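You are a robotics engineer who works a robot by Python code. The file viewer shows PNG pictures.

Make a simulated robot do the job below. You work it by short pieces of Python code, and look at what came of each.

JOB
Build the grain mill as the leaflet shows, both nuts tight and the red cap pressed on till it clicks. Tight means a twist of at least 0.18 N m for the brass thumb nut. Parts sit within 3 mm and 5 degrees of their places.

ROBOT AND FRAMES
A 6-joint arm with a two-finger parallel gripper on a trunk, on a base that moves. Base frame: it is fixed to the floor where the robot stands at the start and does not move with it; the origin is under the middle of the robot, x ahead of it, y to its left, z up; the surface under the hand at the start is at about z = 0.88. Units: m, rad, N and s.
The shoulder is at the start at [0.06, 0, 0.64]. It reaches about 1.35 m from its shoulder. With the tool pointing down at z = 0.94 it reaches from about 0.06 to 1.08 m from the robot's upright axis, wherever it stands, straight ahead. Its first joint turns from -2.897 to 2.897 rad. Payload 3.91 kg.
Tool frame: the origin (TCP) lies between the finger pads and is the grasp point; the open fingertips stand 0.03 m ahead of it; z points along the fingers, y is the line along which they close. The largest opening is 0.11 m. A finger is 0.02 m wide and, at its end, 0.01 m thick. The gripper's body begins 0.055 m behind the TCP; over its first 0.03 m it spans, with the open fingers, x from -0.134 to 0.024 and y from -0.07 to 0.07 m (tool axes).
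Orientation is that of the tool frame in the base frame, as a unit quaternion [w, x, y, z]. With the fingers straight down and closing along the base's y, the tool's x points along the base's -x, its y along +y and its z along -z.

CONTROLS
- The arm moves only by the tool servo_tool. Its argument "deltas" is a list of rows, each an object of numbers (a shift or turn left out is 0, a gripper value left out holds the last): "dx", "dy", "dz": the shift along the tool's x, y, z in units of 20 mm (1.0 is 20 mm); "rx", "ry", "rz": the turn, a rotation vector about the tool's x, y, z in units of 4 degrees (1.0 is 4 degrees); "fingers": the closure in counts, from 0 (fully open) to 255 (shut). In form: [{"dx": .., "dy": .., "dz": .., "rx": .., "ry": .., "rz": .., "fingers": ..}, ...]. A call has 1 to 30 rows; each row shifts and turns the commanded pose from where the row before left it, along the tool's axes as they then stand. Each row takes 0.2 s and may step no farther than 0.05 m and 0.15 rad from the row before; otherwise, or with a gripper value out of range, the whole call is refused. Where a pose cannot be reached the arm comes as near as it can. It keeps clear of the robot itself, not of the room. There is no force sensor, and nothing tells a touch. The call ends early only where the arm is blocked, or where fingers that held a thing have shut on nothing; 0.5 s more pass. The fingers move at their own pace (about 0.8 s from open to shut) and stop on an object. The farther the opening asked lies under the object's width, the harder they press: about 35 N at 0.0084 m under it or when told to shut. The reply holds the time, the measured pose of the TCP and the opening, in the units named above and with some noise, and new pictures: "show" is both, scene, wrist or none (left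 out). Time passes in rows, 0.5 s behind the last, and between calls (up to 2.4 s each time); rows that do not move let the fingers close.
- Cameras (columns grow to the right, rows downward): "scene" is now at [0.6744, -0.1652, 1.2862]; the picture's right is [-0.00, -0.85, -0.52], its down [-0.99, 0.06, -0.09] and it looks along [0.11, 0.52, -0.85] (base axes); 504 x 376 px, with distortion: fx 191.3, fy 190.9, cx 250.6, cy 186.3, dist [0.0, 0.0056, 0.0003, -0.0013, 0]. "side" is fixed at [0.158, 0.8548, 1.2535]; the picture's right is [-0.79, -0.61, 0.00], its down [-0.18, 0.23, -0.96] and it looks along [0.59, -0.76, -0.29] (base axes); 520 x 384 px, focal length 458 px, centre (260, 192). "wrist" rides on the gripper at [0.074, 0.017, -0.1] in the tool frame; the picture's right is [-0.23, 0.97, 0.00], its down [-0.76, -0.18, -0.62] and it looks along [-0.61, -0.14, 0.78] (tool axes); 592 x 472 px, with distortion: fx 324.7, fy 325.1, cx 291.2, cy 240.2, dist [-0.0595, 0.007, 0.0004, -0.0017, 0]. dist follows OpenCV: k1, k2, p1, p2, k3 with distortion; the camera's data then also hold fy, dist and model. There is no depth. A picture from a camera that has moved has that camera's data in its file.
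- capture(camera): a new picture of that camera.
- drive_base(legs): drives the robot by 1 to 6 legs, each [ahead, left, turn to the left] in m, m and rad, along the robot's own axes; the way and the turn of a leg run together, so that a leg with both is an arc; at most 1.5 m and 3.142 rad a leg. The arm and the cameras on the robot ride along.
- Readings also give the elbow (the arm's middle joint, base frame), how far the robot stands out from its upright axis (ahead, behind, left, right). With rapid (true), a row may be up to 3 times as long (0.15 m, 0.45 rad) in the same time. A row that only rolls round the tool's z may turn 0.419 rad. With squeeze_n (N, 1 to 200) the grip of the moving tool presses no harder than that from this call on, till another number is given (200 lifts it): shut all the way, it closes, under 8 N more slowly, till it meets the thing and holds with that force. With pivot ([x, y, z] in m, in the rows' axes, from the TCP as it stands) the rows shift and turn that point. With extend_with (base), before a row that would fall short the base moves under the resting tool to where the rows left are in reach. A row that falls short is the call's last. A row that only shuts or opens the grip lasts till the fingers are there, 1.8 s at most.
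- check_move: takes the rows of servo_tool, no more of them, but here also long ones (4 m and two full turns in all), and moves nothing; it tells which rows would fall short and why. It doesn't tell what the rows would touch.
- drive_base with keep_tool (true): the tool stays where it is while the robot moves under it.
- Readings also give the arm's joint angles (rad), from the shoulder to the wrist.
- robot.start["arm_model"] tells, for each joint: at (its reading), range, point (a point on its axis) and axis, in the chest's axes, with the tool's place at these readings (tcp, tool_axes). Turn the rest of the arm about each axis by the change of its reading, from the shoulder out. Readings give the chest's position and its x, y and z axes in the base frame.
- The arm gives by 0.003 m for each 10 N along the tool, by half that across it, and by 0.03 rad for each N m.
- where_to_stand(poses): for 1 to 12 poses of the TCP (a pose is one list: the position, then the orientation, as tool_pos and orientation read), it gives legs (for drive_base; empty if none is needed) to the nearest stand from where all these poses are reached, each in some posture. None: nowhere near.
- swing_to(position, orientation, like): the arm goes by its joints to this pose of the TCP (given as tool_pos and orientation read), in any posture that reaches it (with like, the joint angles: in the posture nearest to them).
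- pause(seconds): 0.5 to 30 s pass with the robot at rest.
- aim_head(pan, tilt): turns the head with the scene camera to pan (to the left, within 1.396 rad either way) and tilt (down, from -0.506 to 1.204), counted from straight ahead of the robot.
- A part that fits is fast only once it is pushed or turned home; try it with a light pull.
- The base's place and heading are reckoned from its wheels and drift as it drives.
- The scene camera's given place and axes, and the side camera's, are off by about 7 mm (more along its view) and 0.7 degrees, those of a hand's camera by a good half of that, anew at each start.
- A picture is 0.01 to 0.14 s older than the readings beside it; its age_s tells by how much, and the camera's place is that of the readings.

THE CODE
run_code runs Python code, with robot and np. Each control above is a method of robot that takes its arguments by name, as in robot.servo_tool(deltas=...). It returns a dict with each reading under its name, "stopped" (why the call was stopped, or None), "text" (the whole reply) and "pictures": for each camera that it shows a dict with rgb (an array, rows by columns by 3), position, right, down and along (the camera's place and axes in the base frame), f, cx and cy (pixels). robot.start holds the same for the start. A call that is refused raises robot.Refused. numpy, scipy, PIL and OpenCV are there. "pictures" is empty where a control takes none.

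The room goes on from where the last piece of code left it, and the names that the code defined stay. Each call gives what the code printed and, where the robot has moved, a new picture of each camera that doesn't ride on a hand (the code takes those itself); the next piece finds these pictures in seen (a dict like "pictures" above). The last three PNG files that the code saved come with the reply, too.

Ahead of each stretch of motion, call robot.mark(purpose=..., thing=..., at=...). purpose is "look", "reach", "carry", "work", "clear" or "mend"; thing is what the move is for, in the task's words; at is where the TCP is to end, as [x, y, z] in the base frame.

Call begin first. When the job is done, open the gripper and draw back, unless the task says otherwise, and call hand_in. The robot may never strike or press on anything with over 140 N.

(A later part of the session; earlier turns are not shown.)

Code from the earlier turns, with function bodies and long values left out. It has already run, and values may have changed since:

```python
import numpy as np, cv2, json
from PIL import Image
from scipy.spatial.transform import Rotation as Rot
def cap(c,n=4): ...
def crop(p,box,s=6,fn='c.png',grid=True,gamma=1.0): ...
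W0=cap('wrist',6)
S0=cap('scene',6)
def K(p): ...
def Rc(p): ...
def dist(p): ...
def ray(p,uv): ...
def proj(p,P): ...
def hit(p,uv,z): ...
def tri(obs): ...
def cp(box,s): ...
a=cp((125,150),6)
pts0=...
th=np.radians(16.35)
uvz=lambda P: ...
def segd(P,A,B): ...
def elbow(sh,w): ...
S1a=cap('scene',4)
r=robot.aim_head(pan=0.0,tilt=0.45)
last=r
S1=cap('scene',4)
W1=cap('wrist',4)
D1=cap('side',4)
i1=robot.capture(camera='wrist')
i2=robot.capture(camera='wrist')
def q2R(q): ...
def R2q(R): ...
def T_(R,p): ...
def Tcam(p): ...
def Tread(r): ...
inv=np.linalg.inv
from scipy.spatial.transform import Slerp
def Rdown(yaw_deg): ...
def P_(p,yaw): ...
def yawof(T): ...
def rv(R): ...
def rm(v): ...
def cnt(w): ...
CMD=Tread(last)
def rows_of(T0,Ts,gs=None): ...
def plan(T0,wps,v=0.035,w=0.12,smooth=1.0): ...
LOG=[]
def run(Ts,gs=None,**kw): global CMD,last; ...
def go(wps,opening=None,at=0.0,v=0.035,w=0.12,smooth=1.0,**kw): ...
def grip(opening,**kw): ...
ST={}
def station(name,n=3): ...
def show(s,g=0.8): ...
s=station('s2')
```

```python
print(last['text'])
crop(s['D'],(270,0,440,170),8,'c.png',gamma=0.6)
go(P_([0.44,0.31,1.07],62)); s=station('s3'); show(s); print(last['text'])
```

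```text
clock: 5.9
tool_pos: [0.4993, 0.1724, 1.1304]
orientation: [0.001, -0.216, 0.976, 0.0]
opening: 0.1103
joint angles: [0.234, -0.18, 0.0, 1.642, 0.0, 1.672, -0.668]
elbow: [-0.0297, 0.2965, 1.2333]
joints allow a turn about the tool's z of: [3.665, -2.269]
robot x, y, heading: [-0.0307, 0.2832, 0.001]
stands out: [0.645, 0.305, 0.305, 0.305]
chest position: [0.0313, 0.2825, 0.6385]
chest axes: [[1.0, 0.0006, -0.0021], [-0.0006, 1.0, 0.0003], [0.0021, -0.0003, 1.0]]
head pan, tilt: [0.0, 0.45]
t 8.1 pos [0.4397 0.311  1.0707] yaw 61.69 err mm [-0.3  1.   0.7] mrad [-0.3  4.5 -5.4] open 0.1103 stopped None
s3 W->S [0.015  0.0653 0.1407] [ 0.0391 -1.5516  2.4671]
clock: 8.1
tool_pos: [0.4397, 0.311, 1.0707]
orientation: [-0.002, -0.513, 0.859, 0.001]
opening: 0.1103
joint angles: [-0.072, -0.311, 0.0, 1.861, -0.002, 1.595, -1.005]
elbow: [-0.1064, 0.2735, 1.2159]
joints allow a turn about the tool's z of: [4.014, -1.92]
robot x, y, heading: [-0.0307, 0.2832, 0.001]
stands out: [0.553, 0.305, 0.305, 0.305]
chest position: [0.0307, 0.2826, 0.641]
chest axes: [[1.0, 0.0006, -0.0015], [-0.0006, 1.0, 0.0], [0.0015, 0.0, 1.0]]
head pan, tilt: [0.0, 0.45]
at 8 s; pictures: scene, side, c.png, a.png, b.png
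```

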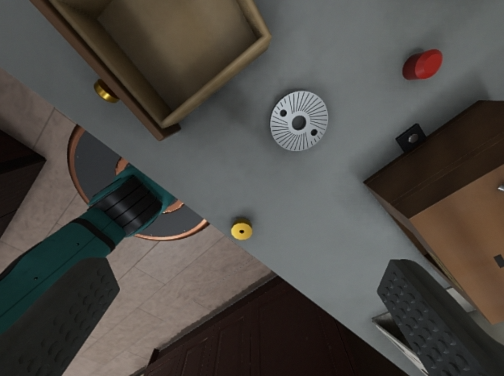

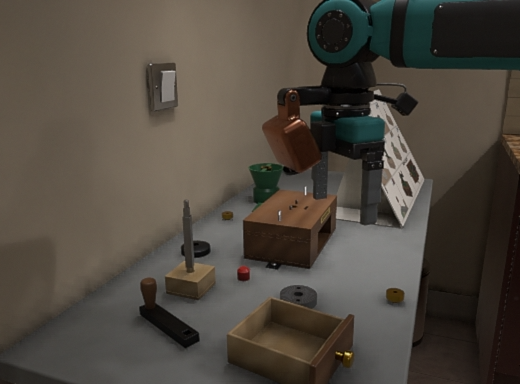

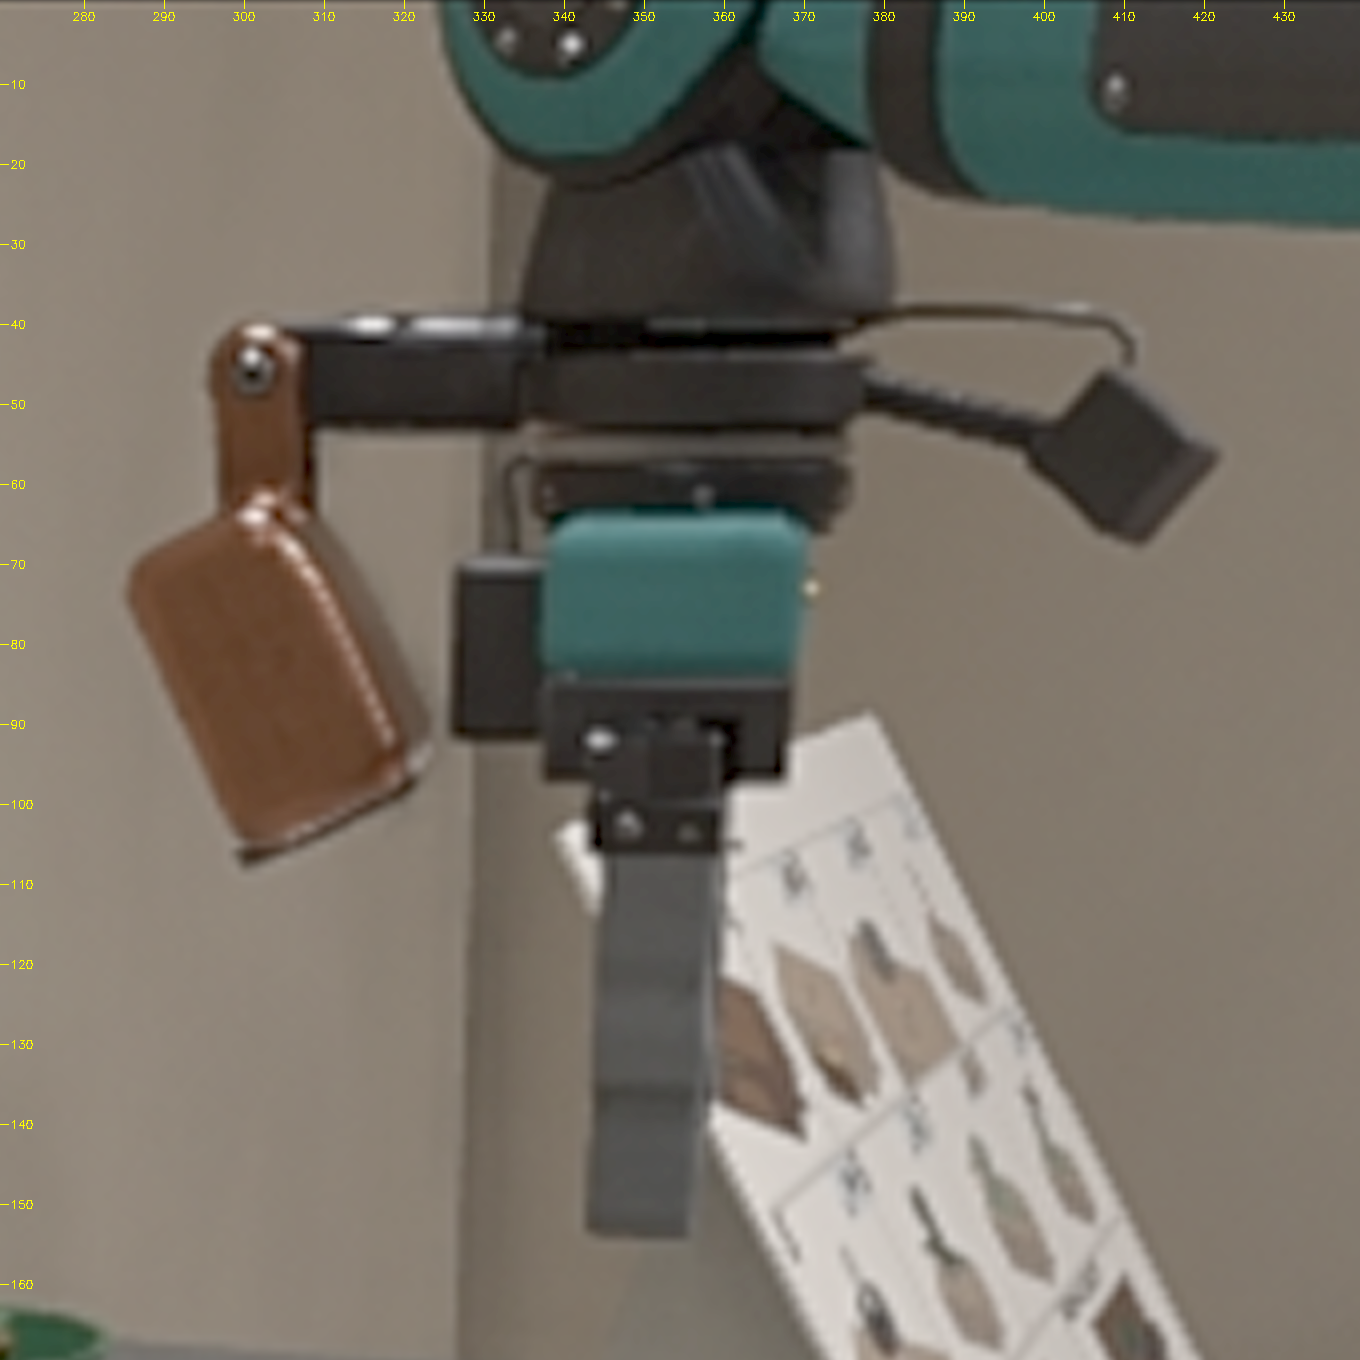

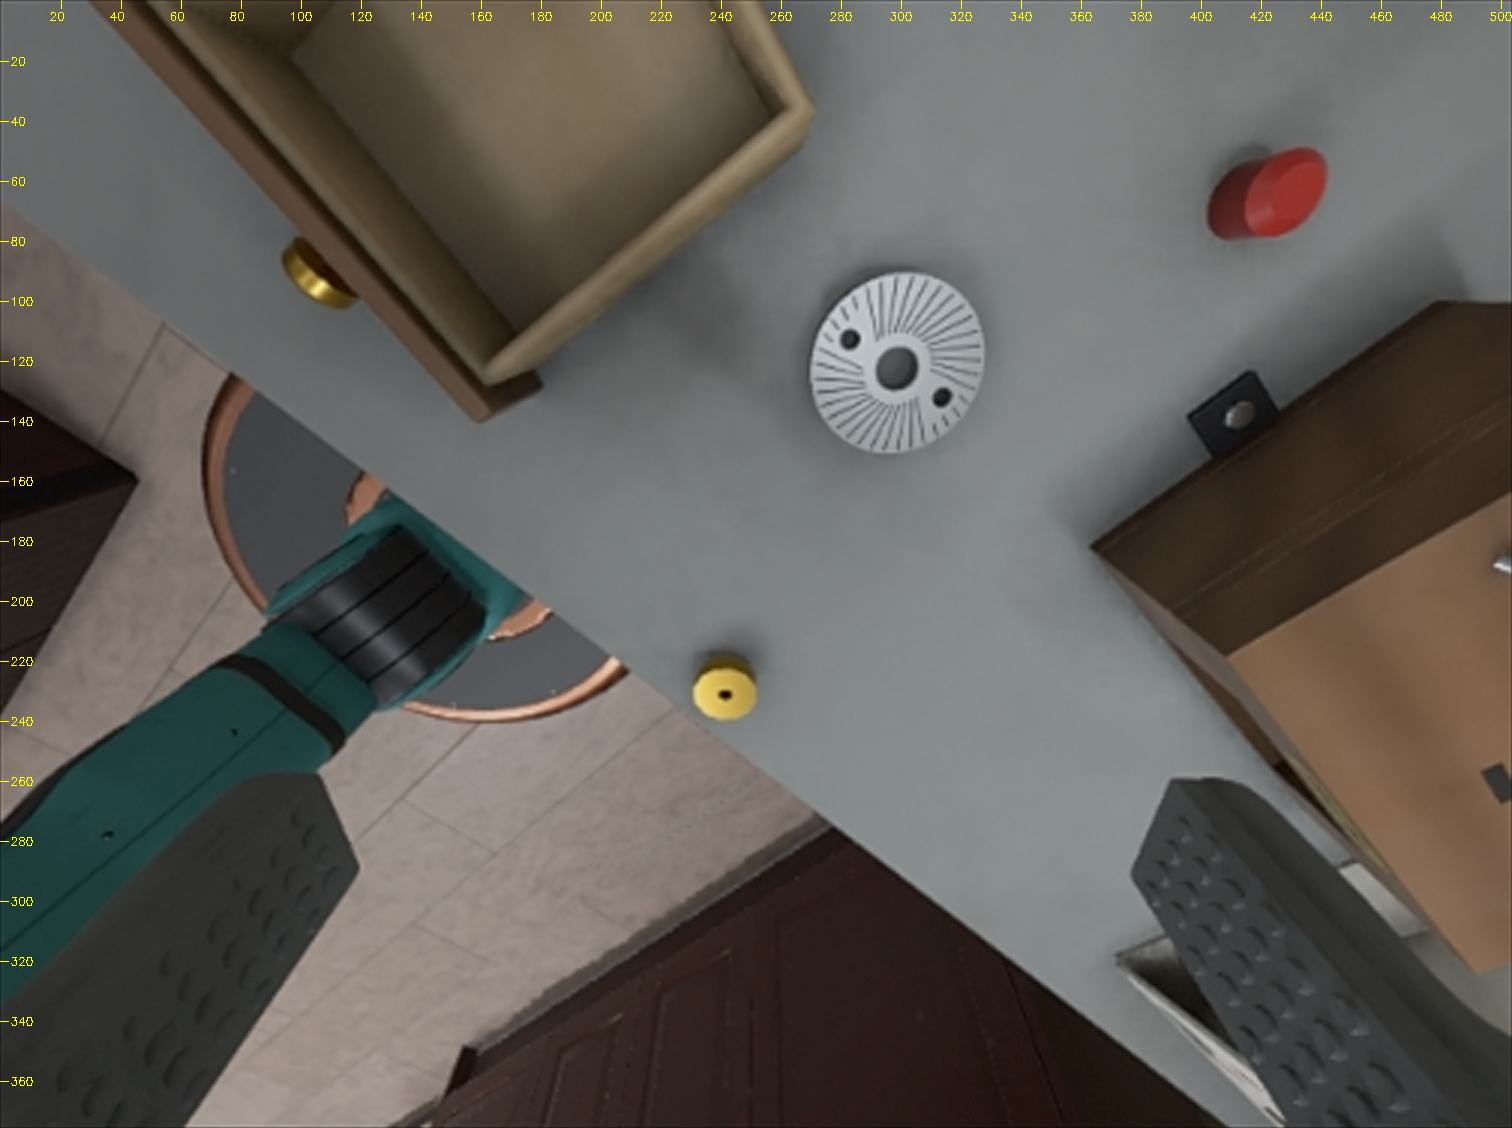

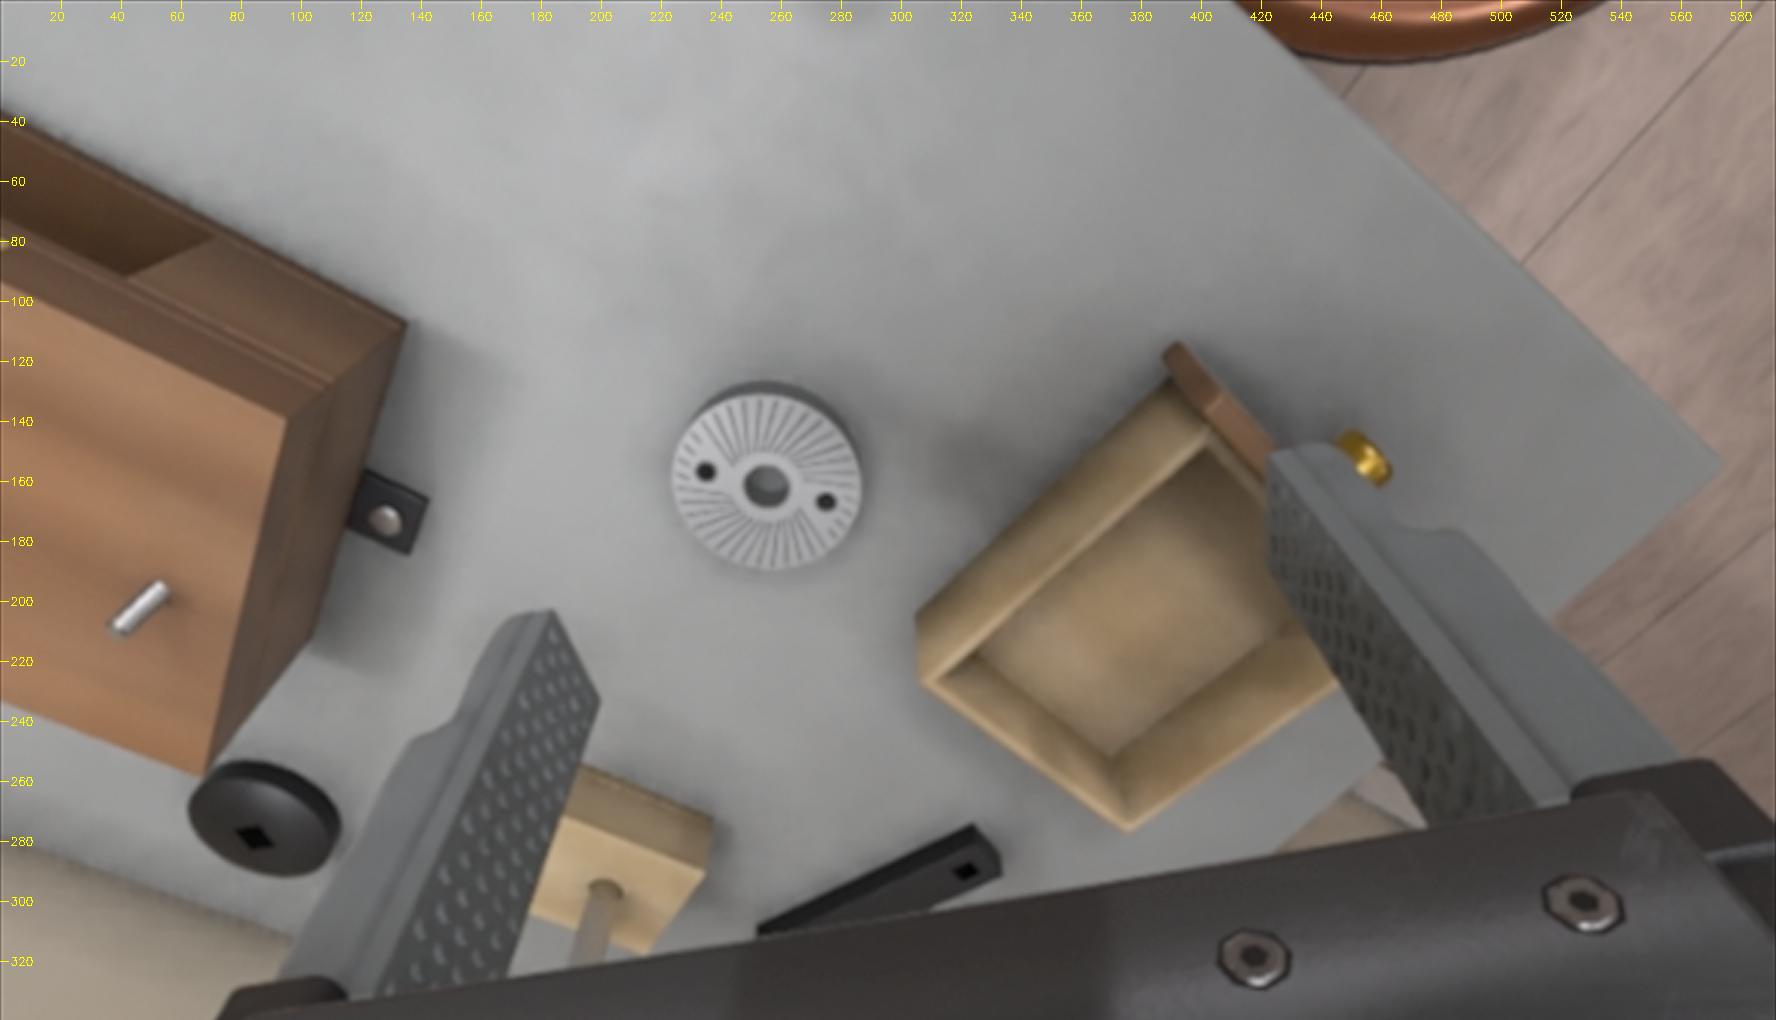

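```python
SRC=r'''
from scipy.ndimage import map_coordinates
PAR={}; PRI={}
def setp(k,v,s): PAR[k]=float(v); PRI[k]=(float(v),float(s))
def shape(t,**kw):
    for k,v in kw.items():
        v,s=v if isinstance(v,tuple) else (v,2.0); setp(t+':'+k,v/1000,s/1000)
class G:
    def __init__(s,t): s.t=t
    def __getattr__(s,k): return PAR[s.t+':'+k]
SIX=['x','y','z','a','b','c']
def set6(n,v,s):
    for k,vv,ss in zip(SIX,v,s): setp(n+'.'+k,vv,ss)
def get6(n): return np.array([PAR[n+'.'+k] for k in SIX])
def eul(a,b,c):
    ca,sa,cb,sb,cc,sc=np.cos(a),np.sin(a),np.cos(b),np.sin(b),np.cos(c),np.sin(c)
    return np.array([[cc*cb,cc*sb*sa-sc*ca,cc*sb*ca+sc*sa],[sc*cb,sc*sb*sa+cc*ca,sc*sb*ca-cc*sa],[-sb,cb*sa,cb*ca]])
def T6(n): v=get6(n); return T_(eul(*v[3:]),v[:3])
def v6(T): return np.r_[T[:3,3],Rot.from_matrix(T[:3,:3]).as_euler('xyz')]
FLIP=np.diag([-1.,1,-1,1])
def rect(x0,x1,y0,y1,z): 
    c=[(x0,y0,z),(x1,y0,z),(x1,y1,z),(x0,y1,z)]; return [('L',c[i],c[(i+1)%4]) for i in range(4)]
def verts(x0,x1,y0,y1,z0,z1): return [('L',(x,y,z0),(x,y,z1)) for x in (x0,x1) for y in (y0,y1)]
def boxe(x0,x1,y0,y1,z0,z1): return rect(x0,x1,y0,y1,z1)+rect(x0,x1,y0,y1,z0)+verts(x0,x1,y0,y1,z0,z1)
TYPES={}; OBJ={}
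def toolT(st): return Tcam(ST[st]['W'])@inv(XW)@T6('t_'+st)
def camT(st,c):
    if c=='W': return toolT(st)@XW@T6('mW')
    if c=='S': return Tcam(ST[st]['S'])@T6('h_'+st)@T6('mS')
    return Tcam(ST[st]['D'])@T6('mD')
def cam(st,c):
    p=dict(ST[st][c]); T=camT(st,c); p['position']=T[:3,3]; p['right'],p['down'],p['along']=T[:3,:3].T
    k=1+PAR['f'+c]; p['fy']=p.get('fy',p['f'])*k; p['f']=p['f']*k; p['cx']=p['cx']+PAR['cx'+c]*100; p['cy']=p['cy']+PAR['cy'+c]*100
    d=dist(p).copy(); d[0]+=PAR['k'+c]; p['dist']=d
    return p
def addst(st):
    set6('t_'+st,[0]*6,SIGT); set6('h_'+st,[0]*6,SIGH)
def addobj(n,t,v,s,sts,hand=False):
    set6(n,v,s); OBJ[n]=dict(t=t,sts=set(sts),hand=hand)
def objT(n,st=None): return toolT(st)@FLIP@T6(n) if OBJ[n]['hand'] else T6(n)
def model(n,st): t=OBJ[n]['t']; return TYPES[t](G(t),st)
def fpts(f,t,eye):
    if f[0]=='L': A,B=np.array(f[1]),np.array(f[2]); return A+t[:,None]*(B-A)
    if f[0]=='C': return np.array(f[1])+f[2]*np.c_[np.cos(2*np.pi*t),np.sin(2*np.pi*t),0*t]
    if f[0]=='S':
        _,c,z0,z1,r0,r1,sg=f; d=eye[:2]-c; re=r0+(r1-r0)*(eye[2]-z0)/(z1-z0)
        an=np.arctan2(d[1],d[0])+sg*np.arccos(np.clip(re/np.hypot(*d),-1,1)); r=r0+(r1-r0)*t
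        return np.c_[c[0]+r*np.cos(an),c[1]+r*np.sin(an),z0+(z1-z0)*t]
def sil(c,z0,z1,r0,r1=None): return [('S',np.array(c,float),z0,z1,r0,r0 if r1 is None else r1,sg) for sg in (1,-1)]
def xf(T,P): return np.asarray(P,float)@T[:3,:3].T+T[:3,3]
def blocked(o,P,eye,m):
    d=eye-P; d=np.where(abs(d)<1e-12,1e-12,d)
    if o[0]=='B':
        lo=np.array(o[1])-m; hi=np.array(o[2])+m; t0=(lo-P)/d; t1=(hi-P)/d
        a=np.minimum(t0,t1).max(1); b=np.maximum(t0,t1).min(1)
    else:
        _,c,z0,z1,r=o; q=P[:,:2]-c; A=(d[:,:2]**2).sum(1); B=(q*d[:,:2]).sum(1); C=(q**2).sum(1)-(r+m)**2; D=B*B-A*C; s=np.sqrt(np.maximum(D,0))
        t0=(z0-m-P[:,2])/d[:,2]; t1=(z1+m-P[:,2])/d[:,2]
        a=np.maximum((-B-s)/A,np.minimum(t0,t1)); b=np.where(D>0,np.minimum((-B+s)/A,np.maximum(t0,t1)),-1)
    return (b>np.maximum(a,0))&(a<1)
def gripocc(st,c):
    h=ST[st]['opening']/2; o=[]
    for sg in (1,-1):
        for hx,t,z0,z1 in [(0.0105,0.009,0.0,0.03),(0.012,0.016,-0.06,0.005)]:
            y=sorted([sg*h,sg*(h+t)]); o.append(('B',(-hx,y[0],z0),(hx,y[1],z1)))
    o.append(('B',(-0.024,-0.072,-0.1),(0.024,0.072,-0.055)))
    if c=='D': o+=[('B',(-0.115,-0.03,-0.14),(-0.04,0.03,-0.03)),('B',(0,-0.005,-0.14),(0.105,0.045,-0.095)),('Y',np.zeros(2),-0.27,-0.1,0.05),('Y',np.zeros(2),-0.27,-0.15,0.25)]
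    return o
def visible(n,st,c,Pw,eye):
    ok=np.ones(len(Pw),bool)
    for m,o in OBJ.items():
        if st not in o['sts']: continue
        Ti=inv(objT(m,st)); Pl=xf(Ti,Pw); el=xf(Ti,eye)
        for oc in model(m,st)[1]: ok&=~blocked(oc,Pl,el,-0.0002 if (m==n or o['t'] in('box','table','block')) else 0.0008)
    Ti=inv(toolT(st)); Pl=xf(Ti,Pw); el=xf(Ti,eye); occ=gripocc(st,c)
    for oc in (occ[4:5] if n=='fing' else occ): ok&=~blocked(oc,Pl,el,0.0012)
    return ok
OBS={}; SKIP=set()
def measure(n,st,c,R=2.0,step=2.5,gmin=5):
    OBS.pop((n,st,c),None)
    if (n,st,c) in SKIP or (n,None,c) in SKIP or c not in ST[st]: return
    p=cam(st,c); T=objT(n,st); eye=xf(inv(T),p['position']); img=p['rgb']; Hh,Ww=img.shape[:2]; I=[];TT=[];PP=[];P2=[]
    for i,f in enumerate(model(n,st)[0]):
        if (n,st,c,i) in SKIP: continue
        Pw=xf(T,fpts(f,np.linspace(0,1,41),eye)); X=(Pw-p['position'])@Rc(p); g=(X[:,2]>0.01)&(np.hypot(X[:,0],X[:,1])<1.8*X[:,2])
        if g.sum()<2: continue
        L=np.median(np.linalg.norm(np.diff(proj(p,Pw[g]),axis=0),axis=1))*40
        if L<4: continue
        N=int(np.clip(L/step,8 if f[0]=='C' else 2,48 if f[0]=='C' else 24)); e=0 if f[0]=='C' else min(0.3,1.5/L); t=e+(1-2*e)*(np.arange(N)+.5)/N
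        I+=[i]*N; TT+=list(t); PP.append(fpts(f,t,eye)); P2.append(fpts(f,t+1e-4,eye))
    if not I: return
    I=np.array(I);TT=np.array(TT);Pw=xf(T,np.vstack(PP)); uv=proj(p,Pw); d=proj(p,xf(T,np.vstack(P2)))-uv; d/=np.linalg.norm(d,axis=1)[:,None]+1e-15; nn=np.c_[-d[:,1],d[:,0]]
    X=(Pw-p['position'])@Rc(p)
    ok=(X[:,2]>0.01)&(np.hypot(X[:,0],X[:,1])<1.8*X[:,2])&(uv[:,0]>4)&(uv[:,0]<Ww-5)&(uv[:,1]>4)&(uv[:,1]<Hh-5)&visible(n,st,c,Pw,p['position'])
    if ok.sum()==0: return
    I,TT,uv,nn,d=I[ok],TT[ok],uv[ok],nn[ok],d[ok]
    if 'spl' not in ST[st][c]:
        from scipy.ndimage import spline_filter
        ST[st][c]['spl']=[spline_filter(cv2.GaussianBlur(img[...,k].astype(np.float32),(0,0),0.5),3).astype(np.float32) for k in range(3)]
    ss=np.arange(-R-0.75,R+0.76,0.25); Q=uv[:,None]+ss[None,:,None]*nn[:,None]
    prof=np.stack([sum(map_coordinates(ch,[Q[...,1]+o*d[:,None,1],Q[...,0]+o*d[:,None,0]],order=3,prefilter=False,mode='nearest') for o in(-.6,0,.6))/3 for ch in ST[st][c]['spl']],-1)
    g=np.linalg.norm(prof[:,4:]-prof[:,:-4],axis=-1); s2=ss[2:-2]
    pk=(g[:,1:-1]>=g[:,:-2])&(g[:,1:-1]>g[:,2:]); sc=np.where(pk,g[:,1:-1]*np.exp(-0.5*(s2[1:-1]/R)**2),0); j=sc.argmax(1)+1; ar=np.arange(len(j))
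    gm=g[ar,j]; ok=(sc.max(1)>0)&(gm>gmin); den=g[ar,j-1]-2*gm+g[ar,j+1]; off=s2[j]+0.125*(g[ar,j-1]-g[ar,j+1])/np.where(abs(den)<1e-9,-1e-9,den)
    if ok.sum(): OBS[(n,st,c)]=dict(I=I[ok],t=TT[ok],uv=(uv+off[:,None]*nn)[ok],n=nn[ok],w=np.clip(gm[ok]/20,0.3,1),g=[(i,np.where(I[ok]==i)[0]) for i in np.unique(I[ok])])
def localpts(k):
    n,st,c=k; o=OBS[k]; F=model(n,st)[0]; eye=xf(inv(objT(n,st)),camT(st,c)[:3,3]); P=np.zeros((len(o['t']),3))
    for i,ix in o['g']: P[ix]=fpts(F[i],o['t'][ix],eye)
    return P
def resid(k,P=None,p=None):
    n,st,c=k; o=OBS[k]; P=localpts(k) if P is None else P
    return ((proj(cam(st,c) if p is None else p,xf(objT(n,st),P))-o['uv'])*o['n']).sum(1)
def names(*pre): return [k for k in PAR if any(k==q or k.startswith(q+'.') or (q.endswith(':') and k.startswith(q)) for q in pre)]
SD={}
def solve(keys,free,it=2,sc=0.5):
    keys=[k for k in keys if k in OBS]; free=[k for k in free if PRI[k][1]>0]; ix={k:i for i,k in enumerate(free)}
    for _ in range(it):
        Hm=np.diag([1/PRI[k][1]**2 for k in free]); gv=np.array([(PAR[k]-PRI[k][0])/PRI[k][1]**2 for k in free])
        for k in keys:
            n,st,c=k; P=localpts(k); p=cam(st,c); r=resid(k,P,p); sh=[q for q in names(OBJ[n]['t']+':') if q in ix]; ob=[q for q in names(n) if q in ix]
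            cm=[q for q in names('m'+c,'f'+c,'cx'+c,'cy'+c,'k'+c,*(['t_'+st] if c=='W' or OBJ[n]['hand'] else []),*(['h_'+st] if c=='S' else [])) if q in ix]
            J=[]
            for q in sh+ob+cm:
                PAR[q]+=1e-6; J.append(((resid(k,None,p) if q in sh else resid(k,P,p) if q in ob else resid(k,P))-r)/1e-6); PAR[q]-=1e-6
            if not J: continue
            J=np.array(J).T; w=OBS[k]['w']/(1+(r/sc)**2)/0.5**2; ii=[ix[q] for q in sh+ob+cm]
            Hm[np.ix_(ii,ii)]+=J.T@(J*w[:,None]); gv[ii]+=J.T@(w*r)
        dx=-np.linalg.solve(Hm,gv)
        for k in free: PAR[k]+=dx[ix[k]]
    for k,s_ in zip(free,np.sqrt(np.diag(inv(Hm)))): SD[k]=s_
def keysof(objs=None,sts=None,cams='WS'):
    return [(n,st,c) for n,o in OBJ.items() if objs is None or n in objs for st in sorted(o['sts']) if sts is None or st in sts for c in cams if c in ST[st]]
def fit(keys,free,Rs=(3,2,1.5),it=2):
    for R in Rs:
        for k in keys: measure(*k,R=R)
        solve(keys,free,it=it,sc=max(0.35,R/4))
    r=np.concatenate([resid(k) for k in keys if k in OBS]); print('n',len(r),'med|r| %.3f'%np.median(abs(r)))
def overlay(st,c,box=None,s=3,fn='a.png',gamma=0.8,objs=None,allpts=False):
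    p=cam(st,c); box=box or (0,0,p['rgb'].shape[1],min(p['rgb'].shape[0],340 if c=='W' else 999)); box=[int(v) for v in box]; im=crop(p,box,s,None,gamma=gamma)
    tr=lambda q:tuple(int(round(v*4)) for v in ((q-box[:2]+0.5)*s-0.5))
    for n in OBJ:
        if st not in OBJ[n]['sts'] or (objs and n not in objs): continue
        if allpts:
            T=objT(n,st); eye=xf(inv(T),p['position']); Pw=xf(T,np.vstack([fpts(f,np.linspace(0,1,25 if f[0]=='C' else 9),eye) for f in model(n,st)[0]])); X=(Pw-p['position'])@Rc(p)
            ok=(X[:,2]>0.01)&(np.hypot(X[:,0],X[:,1])<1.8*X[:,2])&visible(n,st,c,Pw,p['position'])
            if ok.any():
                for q in proj(p,Pw[ok]): cv2.circle(im,tr(q),5,(0,255,255),-1,cv2.LINE_AA,2)
        elif (n,st,c) in OBS:
            k=(n,st,c)
            for q,r in zip(proj(p,xf(objT(n,st),localpts(k))),resid(k)): cv2.circle(im,tr(q),6,(0,255,0) if abs(r)<0.5 else (255,0,0),-1,cv2.LINE_AA,2)
    if fn: Image.fromarray(im).save(fn)
    return im
def pr(*pre):
    for q in pre: print(q,' '.join('%s=%.2f(%.2f)'%((k[len(q):].strip('.') or k,)+((np.degrees(PAR[k]),np.degrees(SD.get(k,0))) if k[-2:] in('.a','.b','.c') else (PAR[k]*1000,SD.get(k,0)*1000))) for k in names(q)))
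'''
exec(SRC)
Xs=[inv(s['read'])@Tcam(s['W']) for s in ST.values()]+[inv(Tread(robot.start))@Tcam(W0)]
for X in Xs: print(X[:3,3],rv(X[:3,:3]))
XW=T_(Rot.from_matrix([X[:3,:3] for X in Xs]).mean().as_matrix(),np.mean([X[:3,3] for X in Xs],0))
t3=lambda x,y:((x+.5)/3-.5,(y+.5)/3-.5)
g=lambda st,c:ST[st][c]
for n,o in {'grey':[('s1','S',359,437),('s2','S',415,289),('s3','S',896,367),('s2','W',1313,358),('s3','W',766,486)],
 'bush':[('s1','S',596,169),('s2','S',1066,112),('s1','W',1106,475),('s2','W',719,692)],
 'boxNL':[('s1','S',458,382),('s2','S',669,304),('s3','S',1228,657),('s1','W',1305,196),('s2','W',1015,497),('s3','W',288,417)],
 'boxNLb':[('s3','S',1090,547),('s1','W',1241,162),('s2','W',991,407),('s3','W',409,322)],
 'boxNR':[('s1','S',856,253),('s2','S',1289,404),('s1','W',816,466),('s2','W',367,556)],
 'boxFL':[('s1','S',303,74),('s1','W',1387,484),('s2','W',1017,803),('s3','W',204,777)],
 'opLT':[('s1','W',1154,250),('s2','W',853,476),('s3','W',125,277)],'opRT':[('s1','W',916,384),('s2','W',537,505)],
 'drBRt':[('s1','S',212,445),('s2','S',158,187),('s3','S',815,110),('s2','W',1531,437),('s3','W',921,684)],
 'drBRb':[('s1','S',262,433),('s2','S',252,204),('s2','W',1476,392),('s3','W',915,613)],
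 'drBLt':[('s1','S',45,466),('s3','W',1129,832)],
 'drFRt':[('s1','S',306,618),('s2','S',198,512),('s3','S',482,422)],'drFRb':[('s1','S',346,590),('s2','S',277,478),('s3','S',543,385),('s3','W',1180,340)],
 'nut1':[('s1','S',530,597),('s2','S',549,599),('s3','S',725,694)],'nut2':[('s1','W',1077,745),('s2','W',652,910)],
 'black':[('s2','W',1009,860),('s3','W',254,837)],'crank':[('s1','S',26,332),('s2','W',1623,595),('s3','W',966,871)],
 'cap':[('s1','S',306,226),('s3','S',1285,191),('s1','W',1471,295),('s2','W',1170,632)]}.items():
    X,e=tri([(g(st,c),t3(x,y)) for st,c,x,y in o]); print(n,X,uvz(X),e*1000)
```

```text
[ 0.0745  0.0168 -0.0992] [-0.4768 -0.6044  1.7258]
[ 0.0747  0.0145 -0.0984] [-0.4777 -0.606   1.7216]
[ 0.0736  0.0176 -0.0997] [-0.4745 -0.6023  1.7225]
[ 0.0749  0.0164 -0.0992] [-0.4763 -0.6026  1.7254]
grey [0.4984 0.3237 0.8977] [0.5694 0.1703 0.8977] [0.2418 0.3142 1.6989 2.1066 3.5501]
bush [0.6339 0.1392 0.9632] [ 0.6475 -0.0449  0.9632] [1.1522 2.2507 0.7016 3.4703]
boxNL [0.5427 0.2206 0.9621] [0.5829 0.0589 0.9621] [0.4188 1.132  3.4907 3.0013 0.1333 6.3774]
boxNLb [0.5433 0.2209 0.8876] [0.5835 0.059  0.8876] [3.1736 2.9109 0.1793 5.6397]
boxNR [0.6012 0.0246 0.9674] [ 0.5838 -0.1456  0.9674] [3.4298 2.4838 1.254  5.3897]
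boxFL [0.67   0.2617 0.9528] [0.7166 0.0626 0.9528] [1.4866 2.0085 0.5371 2.2658]
opLT [0.5637 0.1743 0.9228] [0.5899 0.0086 0.9228] [1.8014 0.7027 1.1895]
opRT [0.5952 0.07   0.9235] [ 0.5908 -0.1004  0.9235] [1.022 1.022]
drBRt [0.4995 0.3957 0.9235] [0.5907 0.2391 0.9235] [0.2757 0.5396 2.0877 2.0862 3.7044]
drBRb [0.4984 0.3966 0.8829] [0.5898 0.2402 0.8829] [1.3512 0.5274 2.4408 1.7224]
drBLt [0.485  0.5022 0.9207] [0.6068 0.3454 0.9207] [0.7833 0.7833]
drFRt [0.382  0.3728 0.9323] [0.4715 0.2502 0.9323] [0.3021 0.5557 0.2596]
drFRb [0.3815 0.375  0.8861] [0.4716 0.2524 0.8861] [2.4879 0.8973 4.6277 2.1994]
nut1 [0.3818 0.2315 0.9023] [0.4315 0.1147 0.9023] [0.0731 0.3069 0.3109]
nut2 [0.8433 0.119  0.888 ] [ 0.8426 -0.1232  0.888 ] [0.9471 0.9471]
black [0.7669 0.2952 0.8899] [0.819  0.0673 0.8899] [1.4333 1.4333]
crank [0.5597 0.5035 0.8912] [0.6788 0.3256 0.8912] [1.8039 2.5508 0.9933]
cap [0.6158 0.3149 0.9003] [0.6795 0.1288 0.9003] [0.5968 1.8023 0.9705 2.2156]
at 8 s; pictures: none, as the robot has not moved
```

```python
for i in range(3):
    p=robot.capture(camera='wrist')['pictures']['wrist']; q=robot.capture(camera='scene')['pictures']['scene']; print(p['position'],p['right'],q['position'],q['right'])
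print(ST['s3']['W']['position'],ST['s3']['W']['right'],ST['s3']['S']['position'],ST['s3']['S']['right'])
s=station('s3b')
im=np.hstack([crop(ST[k]['S'],(70,245,130,305),7,None) for k in ['s1','s2','s3','s3b']]); im2=np.hstack([crop(ST[k]['W'],(150,190,210,250),7,None) for k in ['s1','s2','s3','s3b']])
Image.fromarray(np.vstack([im,im2])).save('a.png')
for k in ST: 
    X=inv(ST[k]['cmd'])@Tcam(ST[k]['W']); Y=inv(ST[k]['cmd'])@Tcam(ST[k]['S']); print(k,X[:3,3],rv(X[:3,:3]),Y[:3,3],rv(Y[:3,:3]))
```

```text
[0.3898 0.2546 1.1706] [-0.7501  0.6613  0.0004] [0.47   0.3683 1.1005] [ 0.8804 -0.4743 -0.0029]
[0.3898 0.2546 1.1706] [-0.7501  0.6613  0.0004] [0.47   0.3683 1.1005] [ 0.8804 -0.4743 -0.0029]
[0.3898 0.2546 1.1706] [-0.7501  0.6613  0.0004] [0.47   0.3683 1.1005] [ 0.8804 -0.4743 -0.0029]
[0.3898 0.2546 1.1706] [-0.7501  0.6613  0.0004] [0.47   0.3683 1.1005] [ 0.8804 -0.4743 -0.0029]
s3b W->S [0.015  0.0653 0.1407] [ 0.0391 -1.5516  2.4671]
s1 [ 0.0745  0.0168 -0.0992] [-0.4768 -0.6044  1.7258] [-0.0648  0.     -0.0303] [-0.354   0.3528 -1.5393]
s2 [ 0.0745  0.0171 -0.0986] [-0.479  -0.608   1.7219] [-0.0646  0.0011 -0.0311] [-0.3487  0.3524 -1.5395]
s3 [ 0.0725  0.0183 -0.1006] [-0.4738 -0.5992  1.7293] [-0.0656  0.0009 -0.0305] [-0.3598  0.3534 -1.5365]
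s3b [ 0.0725  0.0183 -0.1006] [-0.4738 -0.5992  1.7293] [-0.0656  0.0009 -0.0305] [-0.3598  0.3534 -1.5365]
at 8 s; pictures: a.png
```

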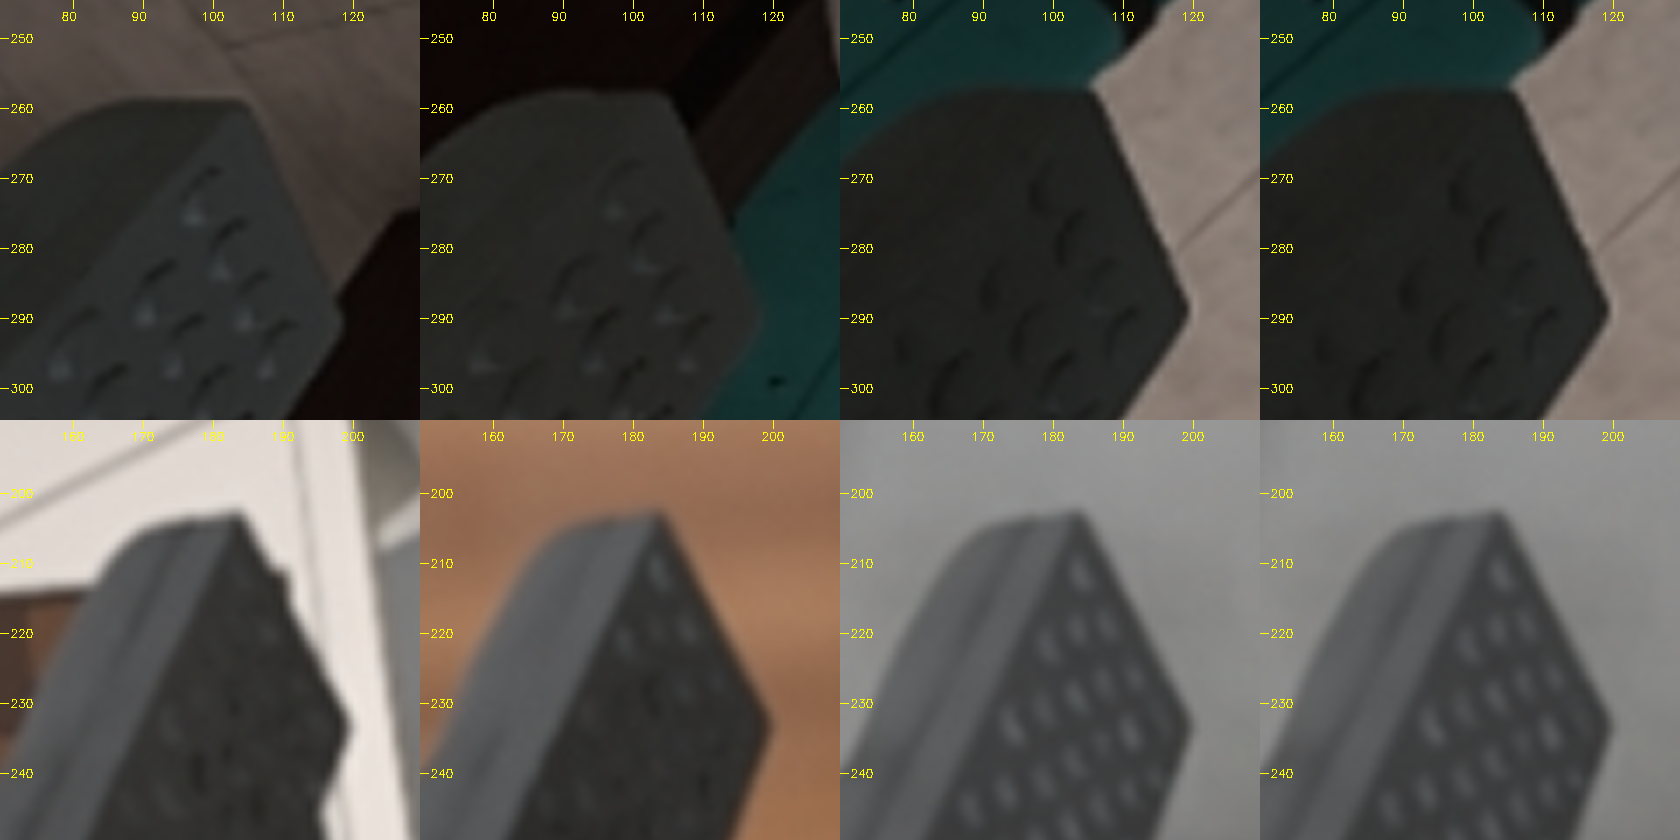

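```python
del ST['s3b']
XW=T_(Rot.from_matrix([Xs[0][:3,:3],Xs[3][:3,:3]]).mean().as_matrix(),[0.0743,0.0168,-0.0995])
SIGT=[0.0006]*3+[0.002]*3; SIGH=[0.0006]*3+[0.002]*3
for st in ST: addst(st)
set6('mW',[0]*6,[0.004]*3+[0.01]*3); set6('mS',[0]*6,[0.007]*3+[0.015]*3); set6('mD',[0]*6,[0.008]*3+[0.015]*3)
for c in 'WSD': setp('f'+c,0,0.004); setp('cx'+c,-0.005,0.005); setp('cy'+c,-0.005,0.005); setp('k'+c,0,0.002)
def m_fing(g,st):
    h=ST[st]['opening']/2+g.dh; F=[]
    for s in (1,-1): F+=[('L',(-g.w,s*h,-g.tip),(g.w,s*h,-g.tip))]+[('L',(e*g.w,s*h,-g.tip),(e*g.w2,s*h,0.01)) for e in (1,-1)]
    return F,[]
shape('fing',w=(9,2),w2=(10,2),tip=(30,0.3),dh=(0,0.3)); TYPES['fing']=m_fing
def m_box(g,st):
    F=boxe(-g.hu,g.hu,-g.hv,g.hv,-g.h,0)+[('C',(0,0,g.zb),g.rb),('C',(0,0,g.zb),g.ri)]+rect(g.s0,g.s1,-g.sw,g.sw,g.zb)
    c=[(-g.hu,-g.ow,g.o0),(-g.hu,g.ow,g.o0),(-g.hu,g.ow,g.o1),(-g.hu,-g.ow,g.o1)]; F+=[('L',c[i],c[(i+1)%4]) for i in range(4)]
    O=[('B',(-g.hu,-g.hv,-g.h),(g.hu,g.hv,0))]
    for s in (1,-1):
        F+=sil((0,s*g.pd),0,g.ph,g.pr)+[('C',(0,s*g.pd,g.ph),g.pr)]+sil((0,s*g.sd),0,g.sh,g.sr)+[('C',(0,s*g.sd,g.sh),g.sr)]
        O+=[('Y',np.array([0,s*g.pd]),0,g.ph,g.pr),('Y',np.array([0,s*g.sd]),0,g.sh,g.sr)]
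    return F,O
shape('box',hu=64,hv=103.5,h=80,zb=(0.2,0.2),rb=(8.5,1),ri=(5.5,1),s0=-28.5,s1=-22.5,sw=9,ow=54,o0=-75,o1=-29,pd=18.7,ph=8,pr=(2.3,.5),sd=84,sh=20,sr=(2.6,.5)); TYPES['box']=m_box
def m_table(g,st): return [('L',(0,-0.1*i,0),(0,-0.1*(i+1),0)) for i in range(7)]+[('L',(0,0,0),(0.2,0,0)),('L',(0.2,0,0),(0.45,0,0))],[]
TYPES['table']=m_table
def m_grey(g,st): return [('C',(0,0,0),g.R),('C',(0,0,0),g.rc),('C',(0,g.d,0),g.rh),('C',(0,-g.d,0),g.rh),('C',(0,0,-g.h),g.R)]+sil((0,0),-g.h,0,g.R),[('Y',np.zeros(2),-g.h,0,g.R)]
shape('grey',R=28.5,rc=6.8,d=18.7,rh=3,h=16); TYPES['grey']=m_grey
def m_nut(g,st): return [('C',(0,0,0),g.R),('C',(0,0,0),g.rc),('C',(0,0,-g.h),g.R)]+sil((0,0),-g.h,0,g.R),[('Y',np.zeros(2),-g.h,0,g.R)]
shape('nut',R=13.7,rc=3,h=11); TYPES['nut']=m_nut
def m_drawer(g,st):
    # origin: top of the body, middle of the plate's inner face; x toward the back
    F=rect(0,g.L,-g.w,g.w,0)+rect(g.t0,g.L-g.t,-g.w+g.t,g.w-g.t,0)+rect(0,g.L,-g.w,g.w,-g.h)[:3]+verts(0,g.L,-g.w,g.w,-g.h,0)+boxe(-g.pt,0,-g.pw,g.pw,-g.pb,g.pu)
    return F,[('B',(0,-g.w,-g.h),(g.L,g.w,0)),('B',(-g.pt,-g.pw,-g.pb),(0,g.pw,g.pu)),('B',(-0.028,-0.01,-0.032),(-g.pt,0.01,-0.011))]
shape('drawer',L=(112,4),w=52,t=(4,1),t0=(4,2),h=43,pt=(6,1),pw=58,pb=43,pu=5); TYPES['drawer']=m_drawer
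ALL=['s1','s2','s3']; FL=[0.005,0.005,0.005,0,0,0.05]
addobj('fing','fing',[0]*6,[0]*6,ALL,hand=True)
addobj('box','box',[0.6314,0.1374,0.961,0,0,th],FL,ALL)
addobj('table','table',[0.2551,0.5367,0.881,0,0,th],FL,ALL)
addobj('grey','grey',[0.4968,0.3228,0.8978,0,0,np.radians(31.9)],FL,ALL)
addobj('nut1','nut',[0.3795,0.231,0.9,0,0,0],FL[:5]+[0],ALL)
addobj('drawer','drawer',[0.3805,0.432,0.925,0,0,np.radians(7.5)],[0.005]*3+[0,0.02,0.05],ALL)
# point-based start
from scipy.optimize import least_squares
PT={'grey':[('s1','S',359,437),('s2','S',415,289),('s3','S',896,367),('s2','W',1313,358),('s3','W',766,486)],
 'bush':[('s1','S',596,169),('s2','S',1066,112),('s1','W',1106,475),('s2','W',719,692)],
 'boxNL':[('s1','S',458,382),('s2','S',669,304),('s3','S',1228,657),('s1','W',1305,196),('s2','W',1015,497),('s3','W',288,417)],
 'boxNLb':[('s3','S',1090,547),('s1','W',1241,162),('s2','W',991,407),('s3','W',409,322)],
 'boxNR':[('s1','S',856,253),('s2','S',1289,404),('s1','W',816,466),('s2','W',367,556)],
 'boxFL':[('s1','S',303,74),('s1','W',1387,484),('s2','W',1017,803),('s3','W',204,777)],
 'opLT':[('s1','W',1154,250),('s2','W',853,476),('s3','W',125,277)],'opLB':[('s1','W',1137,227),('s2','W',851,429),('s3','W',217,238)],
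 'drBRt':[('s1','S',212,445),('s2','S',158,187),('s3','S',815,110),('s2','W',1531,437),('s3','W',921,684)],
 'drBRb':[('s1','S',262,433),('s2','S',252,204),('s2','W',1476,392),('s3','W',915,613)],
 'drBLt':[('s1','S',45,466),('s3','W',1129,832)],
 'drFRt':[('s1','S',306,618),('s2','S',198,512),('s3','S',482,422)],'drFRb':[('s1','S',346,590),('s2','S',277,478),('s3','S',543,385),('s3','W',1180,340)],
 'nut1':[('s1','S',530,597),('s2','S',549,599),('s3','S',725,694)],'nut2':[('s1','W',1077,745),('s2','W',652,910)],
 'black':[('s2','W',1009,860),('s3','W',254,837)],'crank':[('s1','S',26,332),('s2','W',1623,595),('s3','W',966,871)]}
PT={k:[(st,c,t3(x,y)) for st,c,x,y in v] for k,v in PT.items()}
for k,q in {'grey':'grey_c','bush':'hole','boxNL':'box_near_left','boxFL':'box_far_left','drBRt':'dr_backR','drBLt':'dr_backL','nut1':'nut1','black':'black','crank':'crank_hole'}.items(): PT[k].append(('s1','D',pts0[q][0]))
PT['nut2'].append(('s1','D',a(615,379)))
fr=names('mW','mS','mD'); X0=np.array([tri([(ST[st][c],uv) for st,c,uv in v])[0] for v in PT.values()])
def f(x):
    for k,v in zip(fr,x): PAR[k]=v
    X=x[len(fr):].reshape(-1,3); C={(st,c):cam(st,c) for st in ST for c in 'WSD'}
    return np.concatenate([(proj(C[st,c],X[i])[0]-uv)/0.5 for i,v in enumerate(PT.values()) for st,c,uv in v]+[[PAR[k]/PRI[k][1] for k in fr]])
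sol=least_squares(f,np.r_[np.zeros(len(fr)),X0.ravel()],loss='soft_l1'); print(np.std(f(sol.x))*0.5); pr('mW','mS','mD')
for k,X in zip(PT,sol.x[len(fr):].reshape(-1,3)): print(k,X,uvz(X))
overlay('s2','S',fn='a.png',allpts=True); overlay('s3','W',fn='b.png',allpts=True);
```

```text
Traceback (most recent call last):
  File "code12", line 32, in <module>
    shape('drawer',L=(112,4),w=52,t=(4,1),t0=(4,2),h=43,pt=(6,1),pw=58,pb=43,pu=5); TYPES['drawer']=m_drawer
    ~~~~~^^^^^^^^^^^^^^^^^^^^^^^^^^^^^^^^^^^^^^^^^^^^^^^^^^^^^^^^^^^^^^^^^^^^^^^^^
TypeError: shape() got multiple values for argument 't'
at 8 s; pictures: none, as the robot has not moved
```

```python
def m_drawer(g,st):
    F=rect(0,g.L,-g.w,g.w,0)+rect(g.t0,g.L-g.tw,-g.w+g.tw,g.w-g.tw,0)+rect(0,g.L,-g.w,g.w,-g.h)[:3]+verts(0,g.L,-g.w,g.w,-g.h,0)+boxe(-g.pt,0,-g.pw,g.pw,-g.pb,g.pu)
    return F,[('B',(0,-g.w,-g.h),(g.L,g.w,0)),('B',(-g.pt,-g.pw,-g.pb),(0,g.pw,g.pu)),('B',(-0.028,-0.01,-0.032),(-g.pt,0.01,-0.011))]
shape('drawer',L=(112,4),w=52,tw=(4,1),t0=(4,2),h=43,pt=(6,1),pw=58,pb=43,pu=5); TYPES['drawer']=m_drawer
ALL=['s1','s2','s3']; FL=[0.005,0.005,0.005,0,0,0.05]
addobj('fing','fing',[0]*6,[0]*6,ALL,hand=True)
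addobj('box','box',[0.6314,0.1374,0.961,0,0,th],FL,ALL)
addobj('table','table',[0.2551,0.5367,0.881,0,0,th],FL,ALL)
addobj('grey','grey',[0.4968,0.3228,0.8978,0,0,np.radians(31.9)],FL,ALL)
addobj('nut1','nut',[0.3795,0.231,0.9,0,0,0],FL[:5]+[0],ALL)
addobj('drawer','drawer',[0.3805,0.432,0.925,0,0,np.radians(7.5)],[0.005]*3+[0,0.02,0.05],ALL)
from scipy.optimize import least_squares
PT={'grey':[('s1','S',359,437),('s2','S',415,289),('s3','S',896,367),('s2','W',1313,358),('s3','W',766,486)],
 'bush':[('s1','S',596,169),('s2','S',1066,112),('s1','W',1106,475),('s2','W',719,692)],
 'boxNL':[('s1','S',458,382),('s2','S',669,304),('s3','S',1228,657),('s1','W',1305,196),('s2','W',1015,497),('s3','W',288,417)],
 'boxNLb':[('s3','S',1090,547),('s1','W',1241,162),('s2','W',991,407),('s3','W',409,322)],
 'boxNR':[('s1','S',856,253),('s2','S',1289,404),('s1','W',816,466),('s2','W',367,556)],
 'boxFL':[('s1','S',303,74),('s1','W',1387,484),('s2','W',1017,803),('s3','W',204,777)],
 'opLT':[('s1','W',1154,250),('s2','W',853,476),('s3','W',125,277)],'opLB':[('s1','W',1137,227),('s2','W',851,429),('s3','W',217,238)],
 'drBRt':[('s1','S',212,445),('s2','S',158,187),('s3','S',815,110),('s2','W',1531,437),('s3','W',921,684)],
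 'drBRb':[('s1','S',262,433),('s2','S',252,204),('s2','W',1476,392),('s3','W',915,613)],
 'drBLt':[('s1','S',45,466),('s3','W',1129,832)],
 'drFRt':[('s1','S',306,618),('s2','S',198,512),('s3','S',482,422)],'drFRb':[('s1','S',346,590),('s2','S',277,478),('s3','S',543,385),('s3','W',1180,340)],
 'nut1':[('s1','S',530,597),('s2','S',549,599),('s3','S',725,694)],'nut2':[('s1','W',1077,745),('s2','W',652,910)],
 'black':[('s2','W',1009,860),('s3','W',254,837)],'crank':[('s1','S',26,332),('s2','W',1623,595),('s3','W',966,871)]}
PT={k:[(st,c,t3(x,y)) for st,c,x,y in v] for k,v in PT.items()}
for k,q in {'grey':'grey_c','bush':'hole','boxNL':'box_near_left','boxFL':'box_far_left','drBRt':'dr_backR','drBLt':'dr_backL','nut1':'nut1','black':'black','crank':'crank_hole'}.items(): PT[k].append(('s1','D',pts0[q][0]))
PT['nut2'].append(('s1','D',a(615,379)))
fr=names('mW','mS','mD'); X0=np.array([tri([(ST[st][c],uv) for st,c,uv in v])[0] for v in PT.values()])
def f(x):
    for k,v in zip(fr,x): PAR[k]=v
    X=x[len(fr):].reshape(-1,3); C={(st,c):cam(st,c) for st in ST for c in 'WSD'}
    return np.concatenate([(proj(C[st,c],X[i])[0]-uv)/0.5 for i,v in enumerate(PT.values()) for st,c,uv in v]+[[PAR[k]/PRI[k][1] for k in fr]])
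sol=least_squares(f,np.r_[np.zeros(len(fr)),X0.ravel()],loss='soft_l1'); print(np.std(f(sol.x))*0.5); pr('mW','mS','mD')
for k,X in zip(PT,sol.x[len(fr):].reshape(-1,3)): print(k,X,uvz(X))
overlay('s2','S',fn='a.png',allpts=True); overlay('s3','W',fn='b.png',allpts=True);
```

```text
0.5548496194813259
mW x=-3.03(0.00) y=0.14(0.00) z=-3.92(0.00) a=0.03(0.00) b=0.20(0.00) c=0.34(0.00)
mS x=-0.68(0.00) y=-6.66(0.00) z=4.38(0.00) a=0.26(0.00) b=-0.24(0.00) c=-0.60(0.00)
mD x=3.01(0.00) y=5.99(0.00) z=-9.39(0.00) a=0.17(0.00) b=-0.80(0.00) c=0.21(0.00)
grey [0.5004 0.3273 0.8906] [0.5723 0.1732 0.8906]
bush [0.6384 0.141  0.956 ] [ 0.6522 -0.0444  0.956 ]
boxNL [0.5457 0.2225 0.9553] [0.5863 0.0599 0.9553]
boxNLb [0.5457 0.2225 0.8794] [0.5863 0.0599 0.8794]
boxNR [0.6062 0.0227 0.9562] [ 0.5881 -0.1488  0.9562]
boxFL [0.6702 0.2607 0.9551] [0.7164 0.0615 0.9551]
opLT [0.5606 0.1734 0.9295] [0.5867 0.0086 0.9295]
opLB [0.56   0.1742 0.8893] [0.5864 0.0095 0.8893]
drBRt [0.5009 0.3994 0.9189] [0.5931 0.2423 0.9189]
drBRb [0.5003 0.4001 0.8782] [0.5927 0.2431 0.8782]
drBLt [0.487  0.505  0.9182] [0.6094 0.3475 0.9182]
drFRt [0.3819 0.377  0.9246] [0.4726 0.2543 0.9246]
drFRb [0.3786 0.3814 0.8739] [0.4707 0.2594 0.8739]
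nut1 [0.3828 0.2342 0.8933] [0.4332 0.117  0.8933]
nut2 [0.8409 0.1184 0.8921] [ 0.8402 -0.1231  0.8921]
black [0.7651 0.293  0.8935] [0.8166 0.0658 0.8935]
crank [0.5612 0.5053 0.8912] [0.6808 0.3269 0.8912]
at 8 s; pictures: a.png, b.png
```

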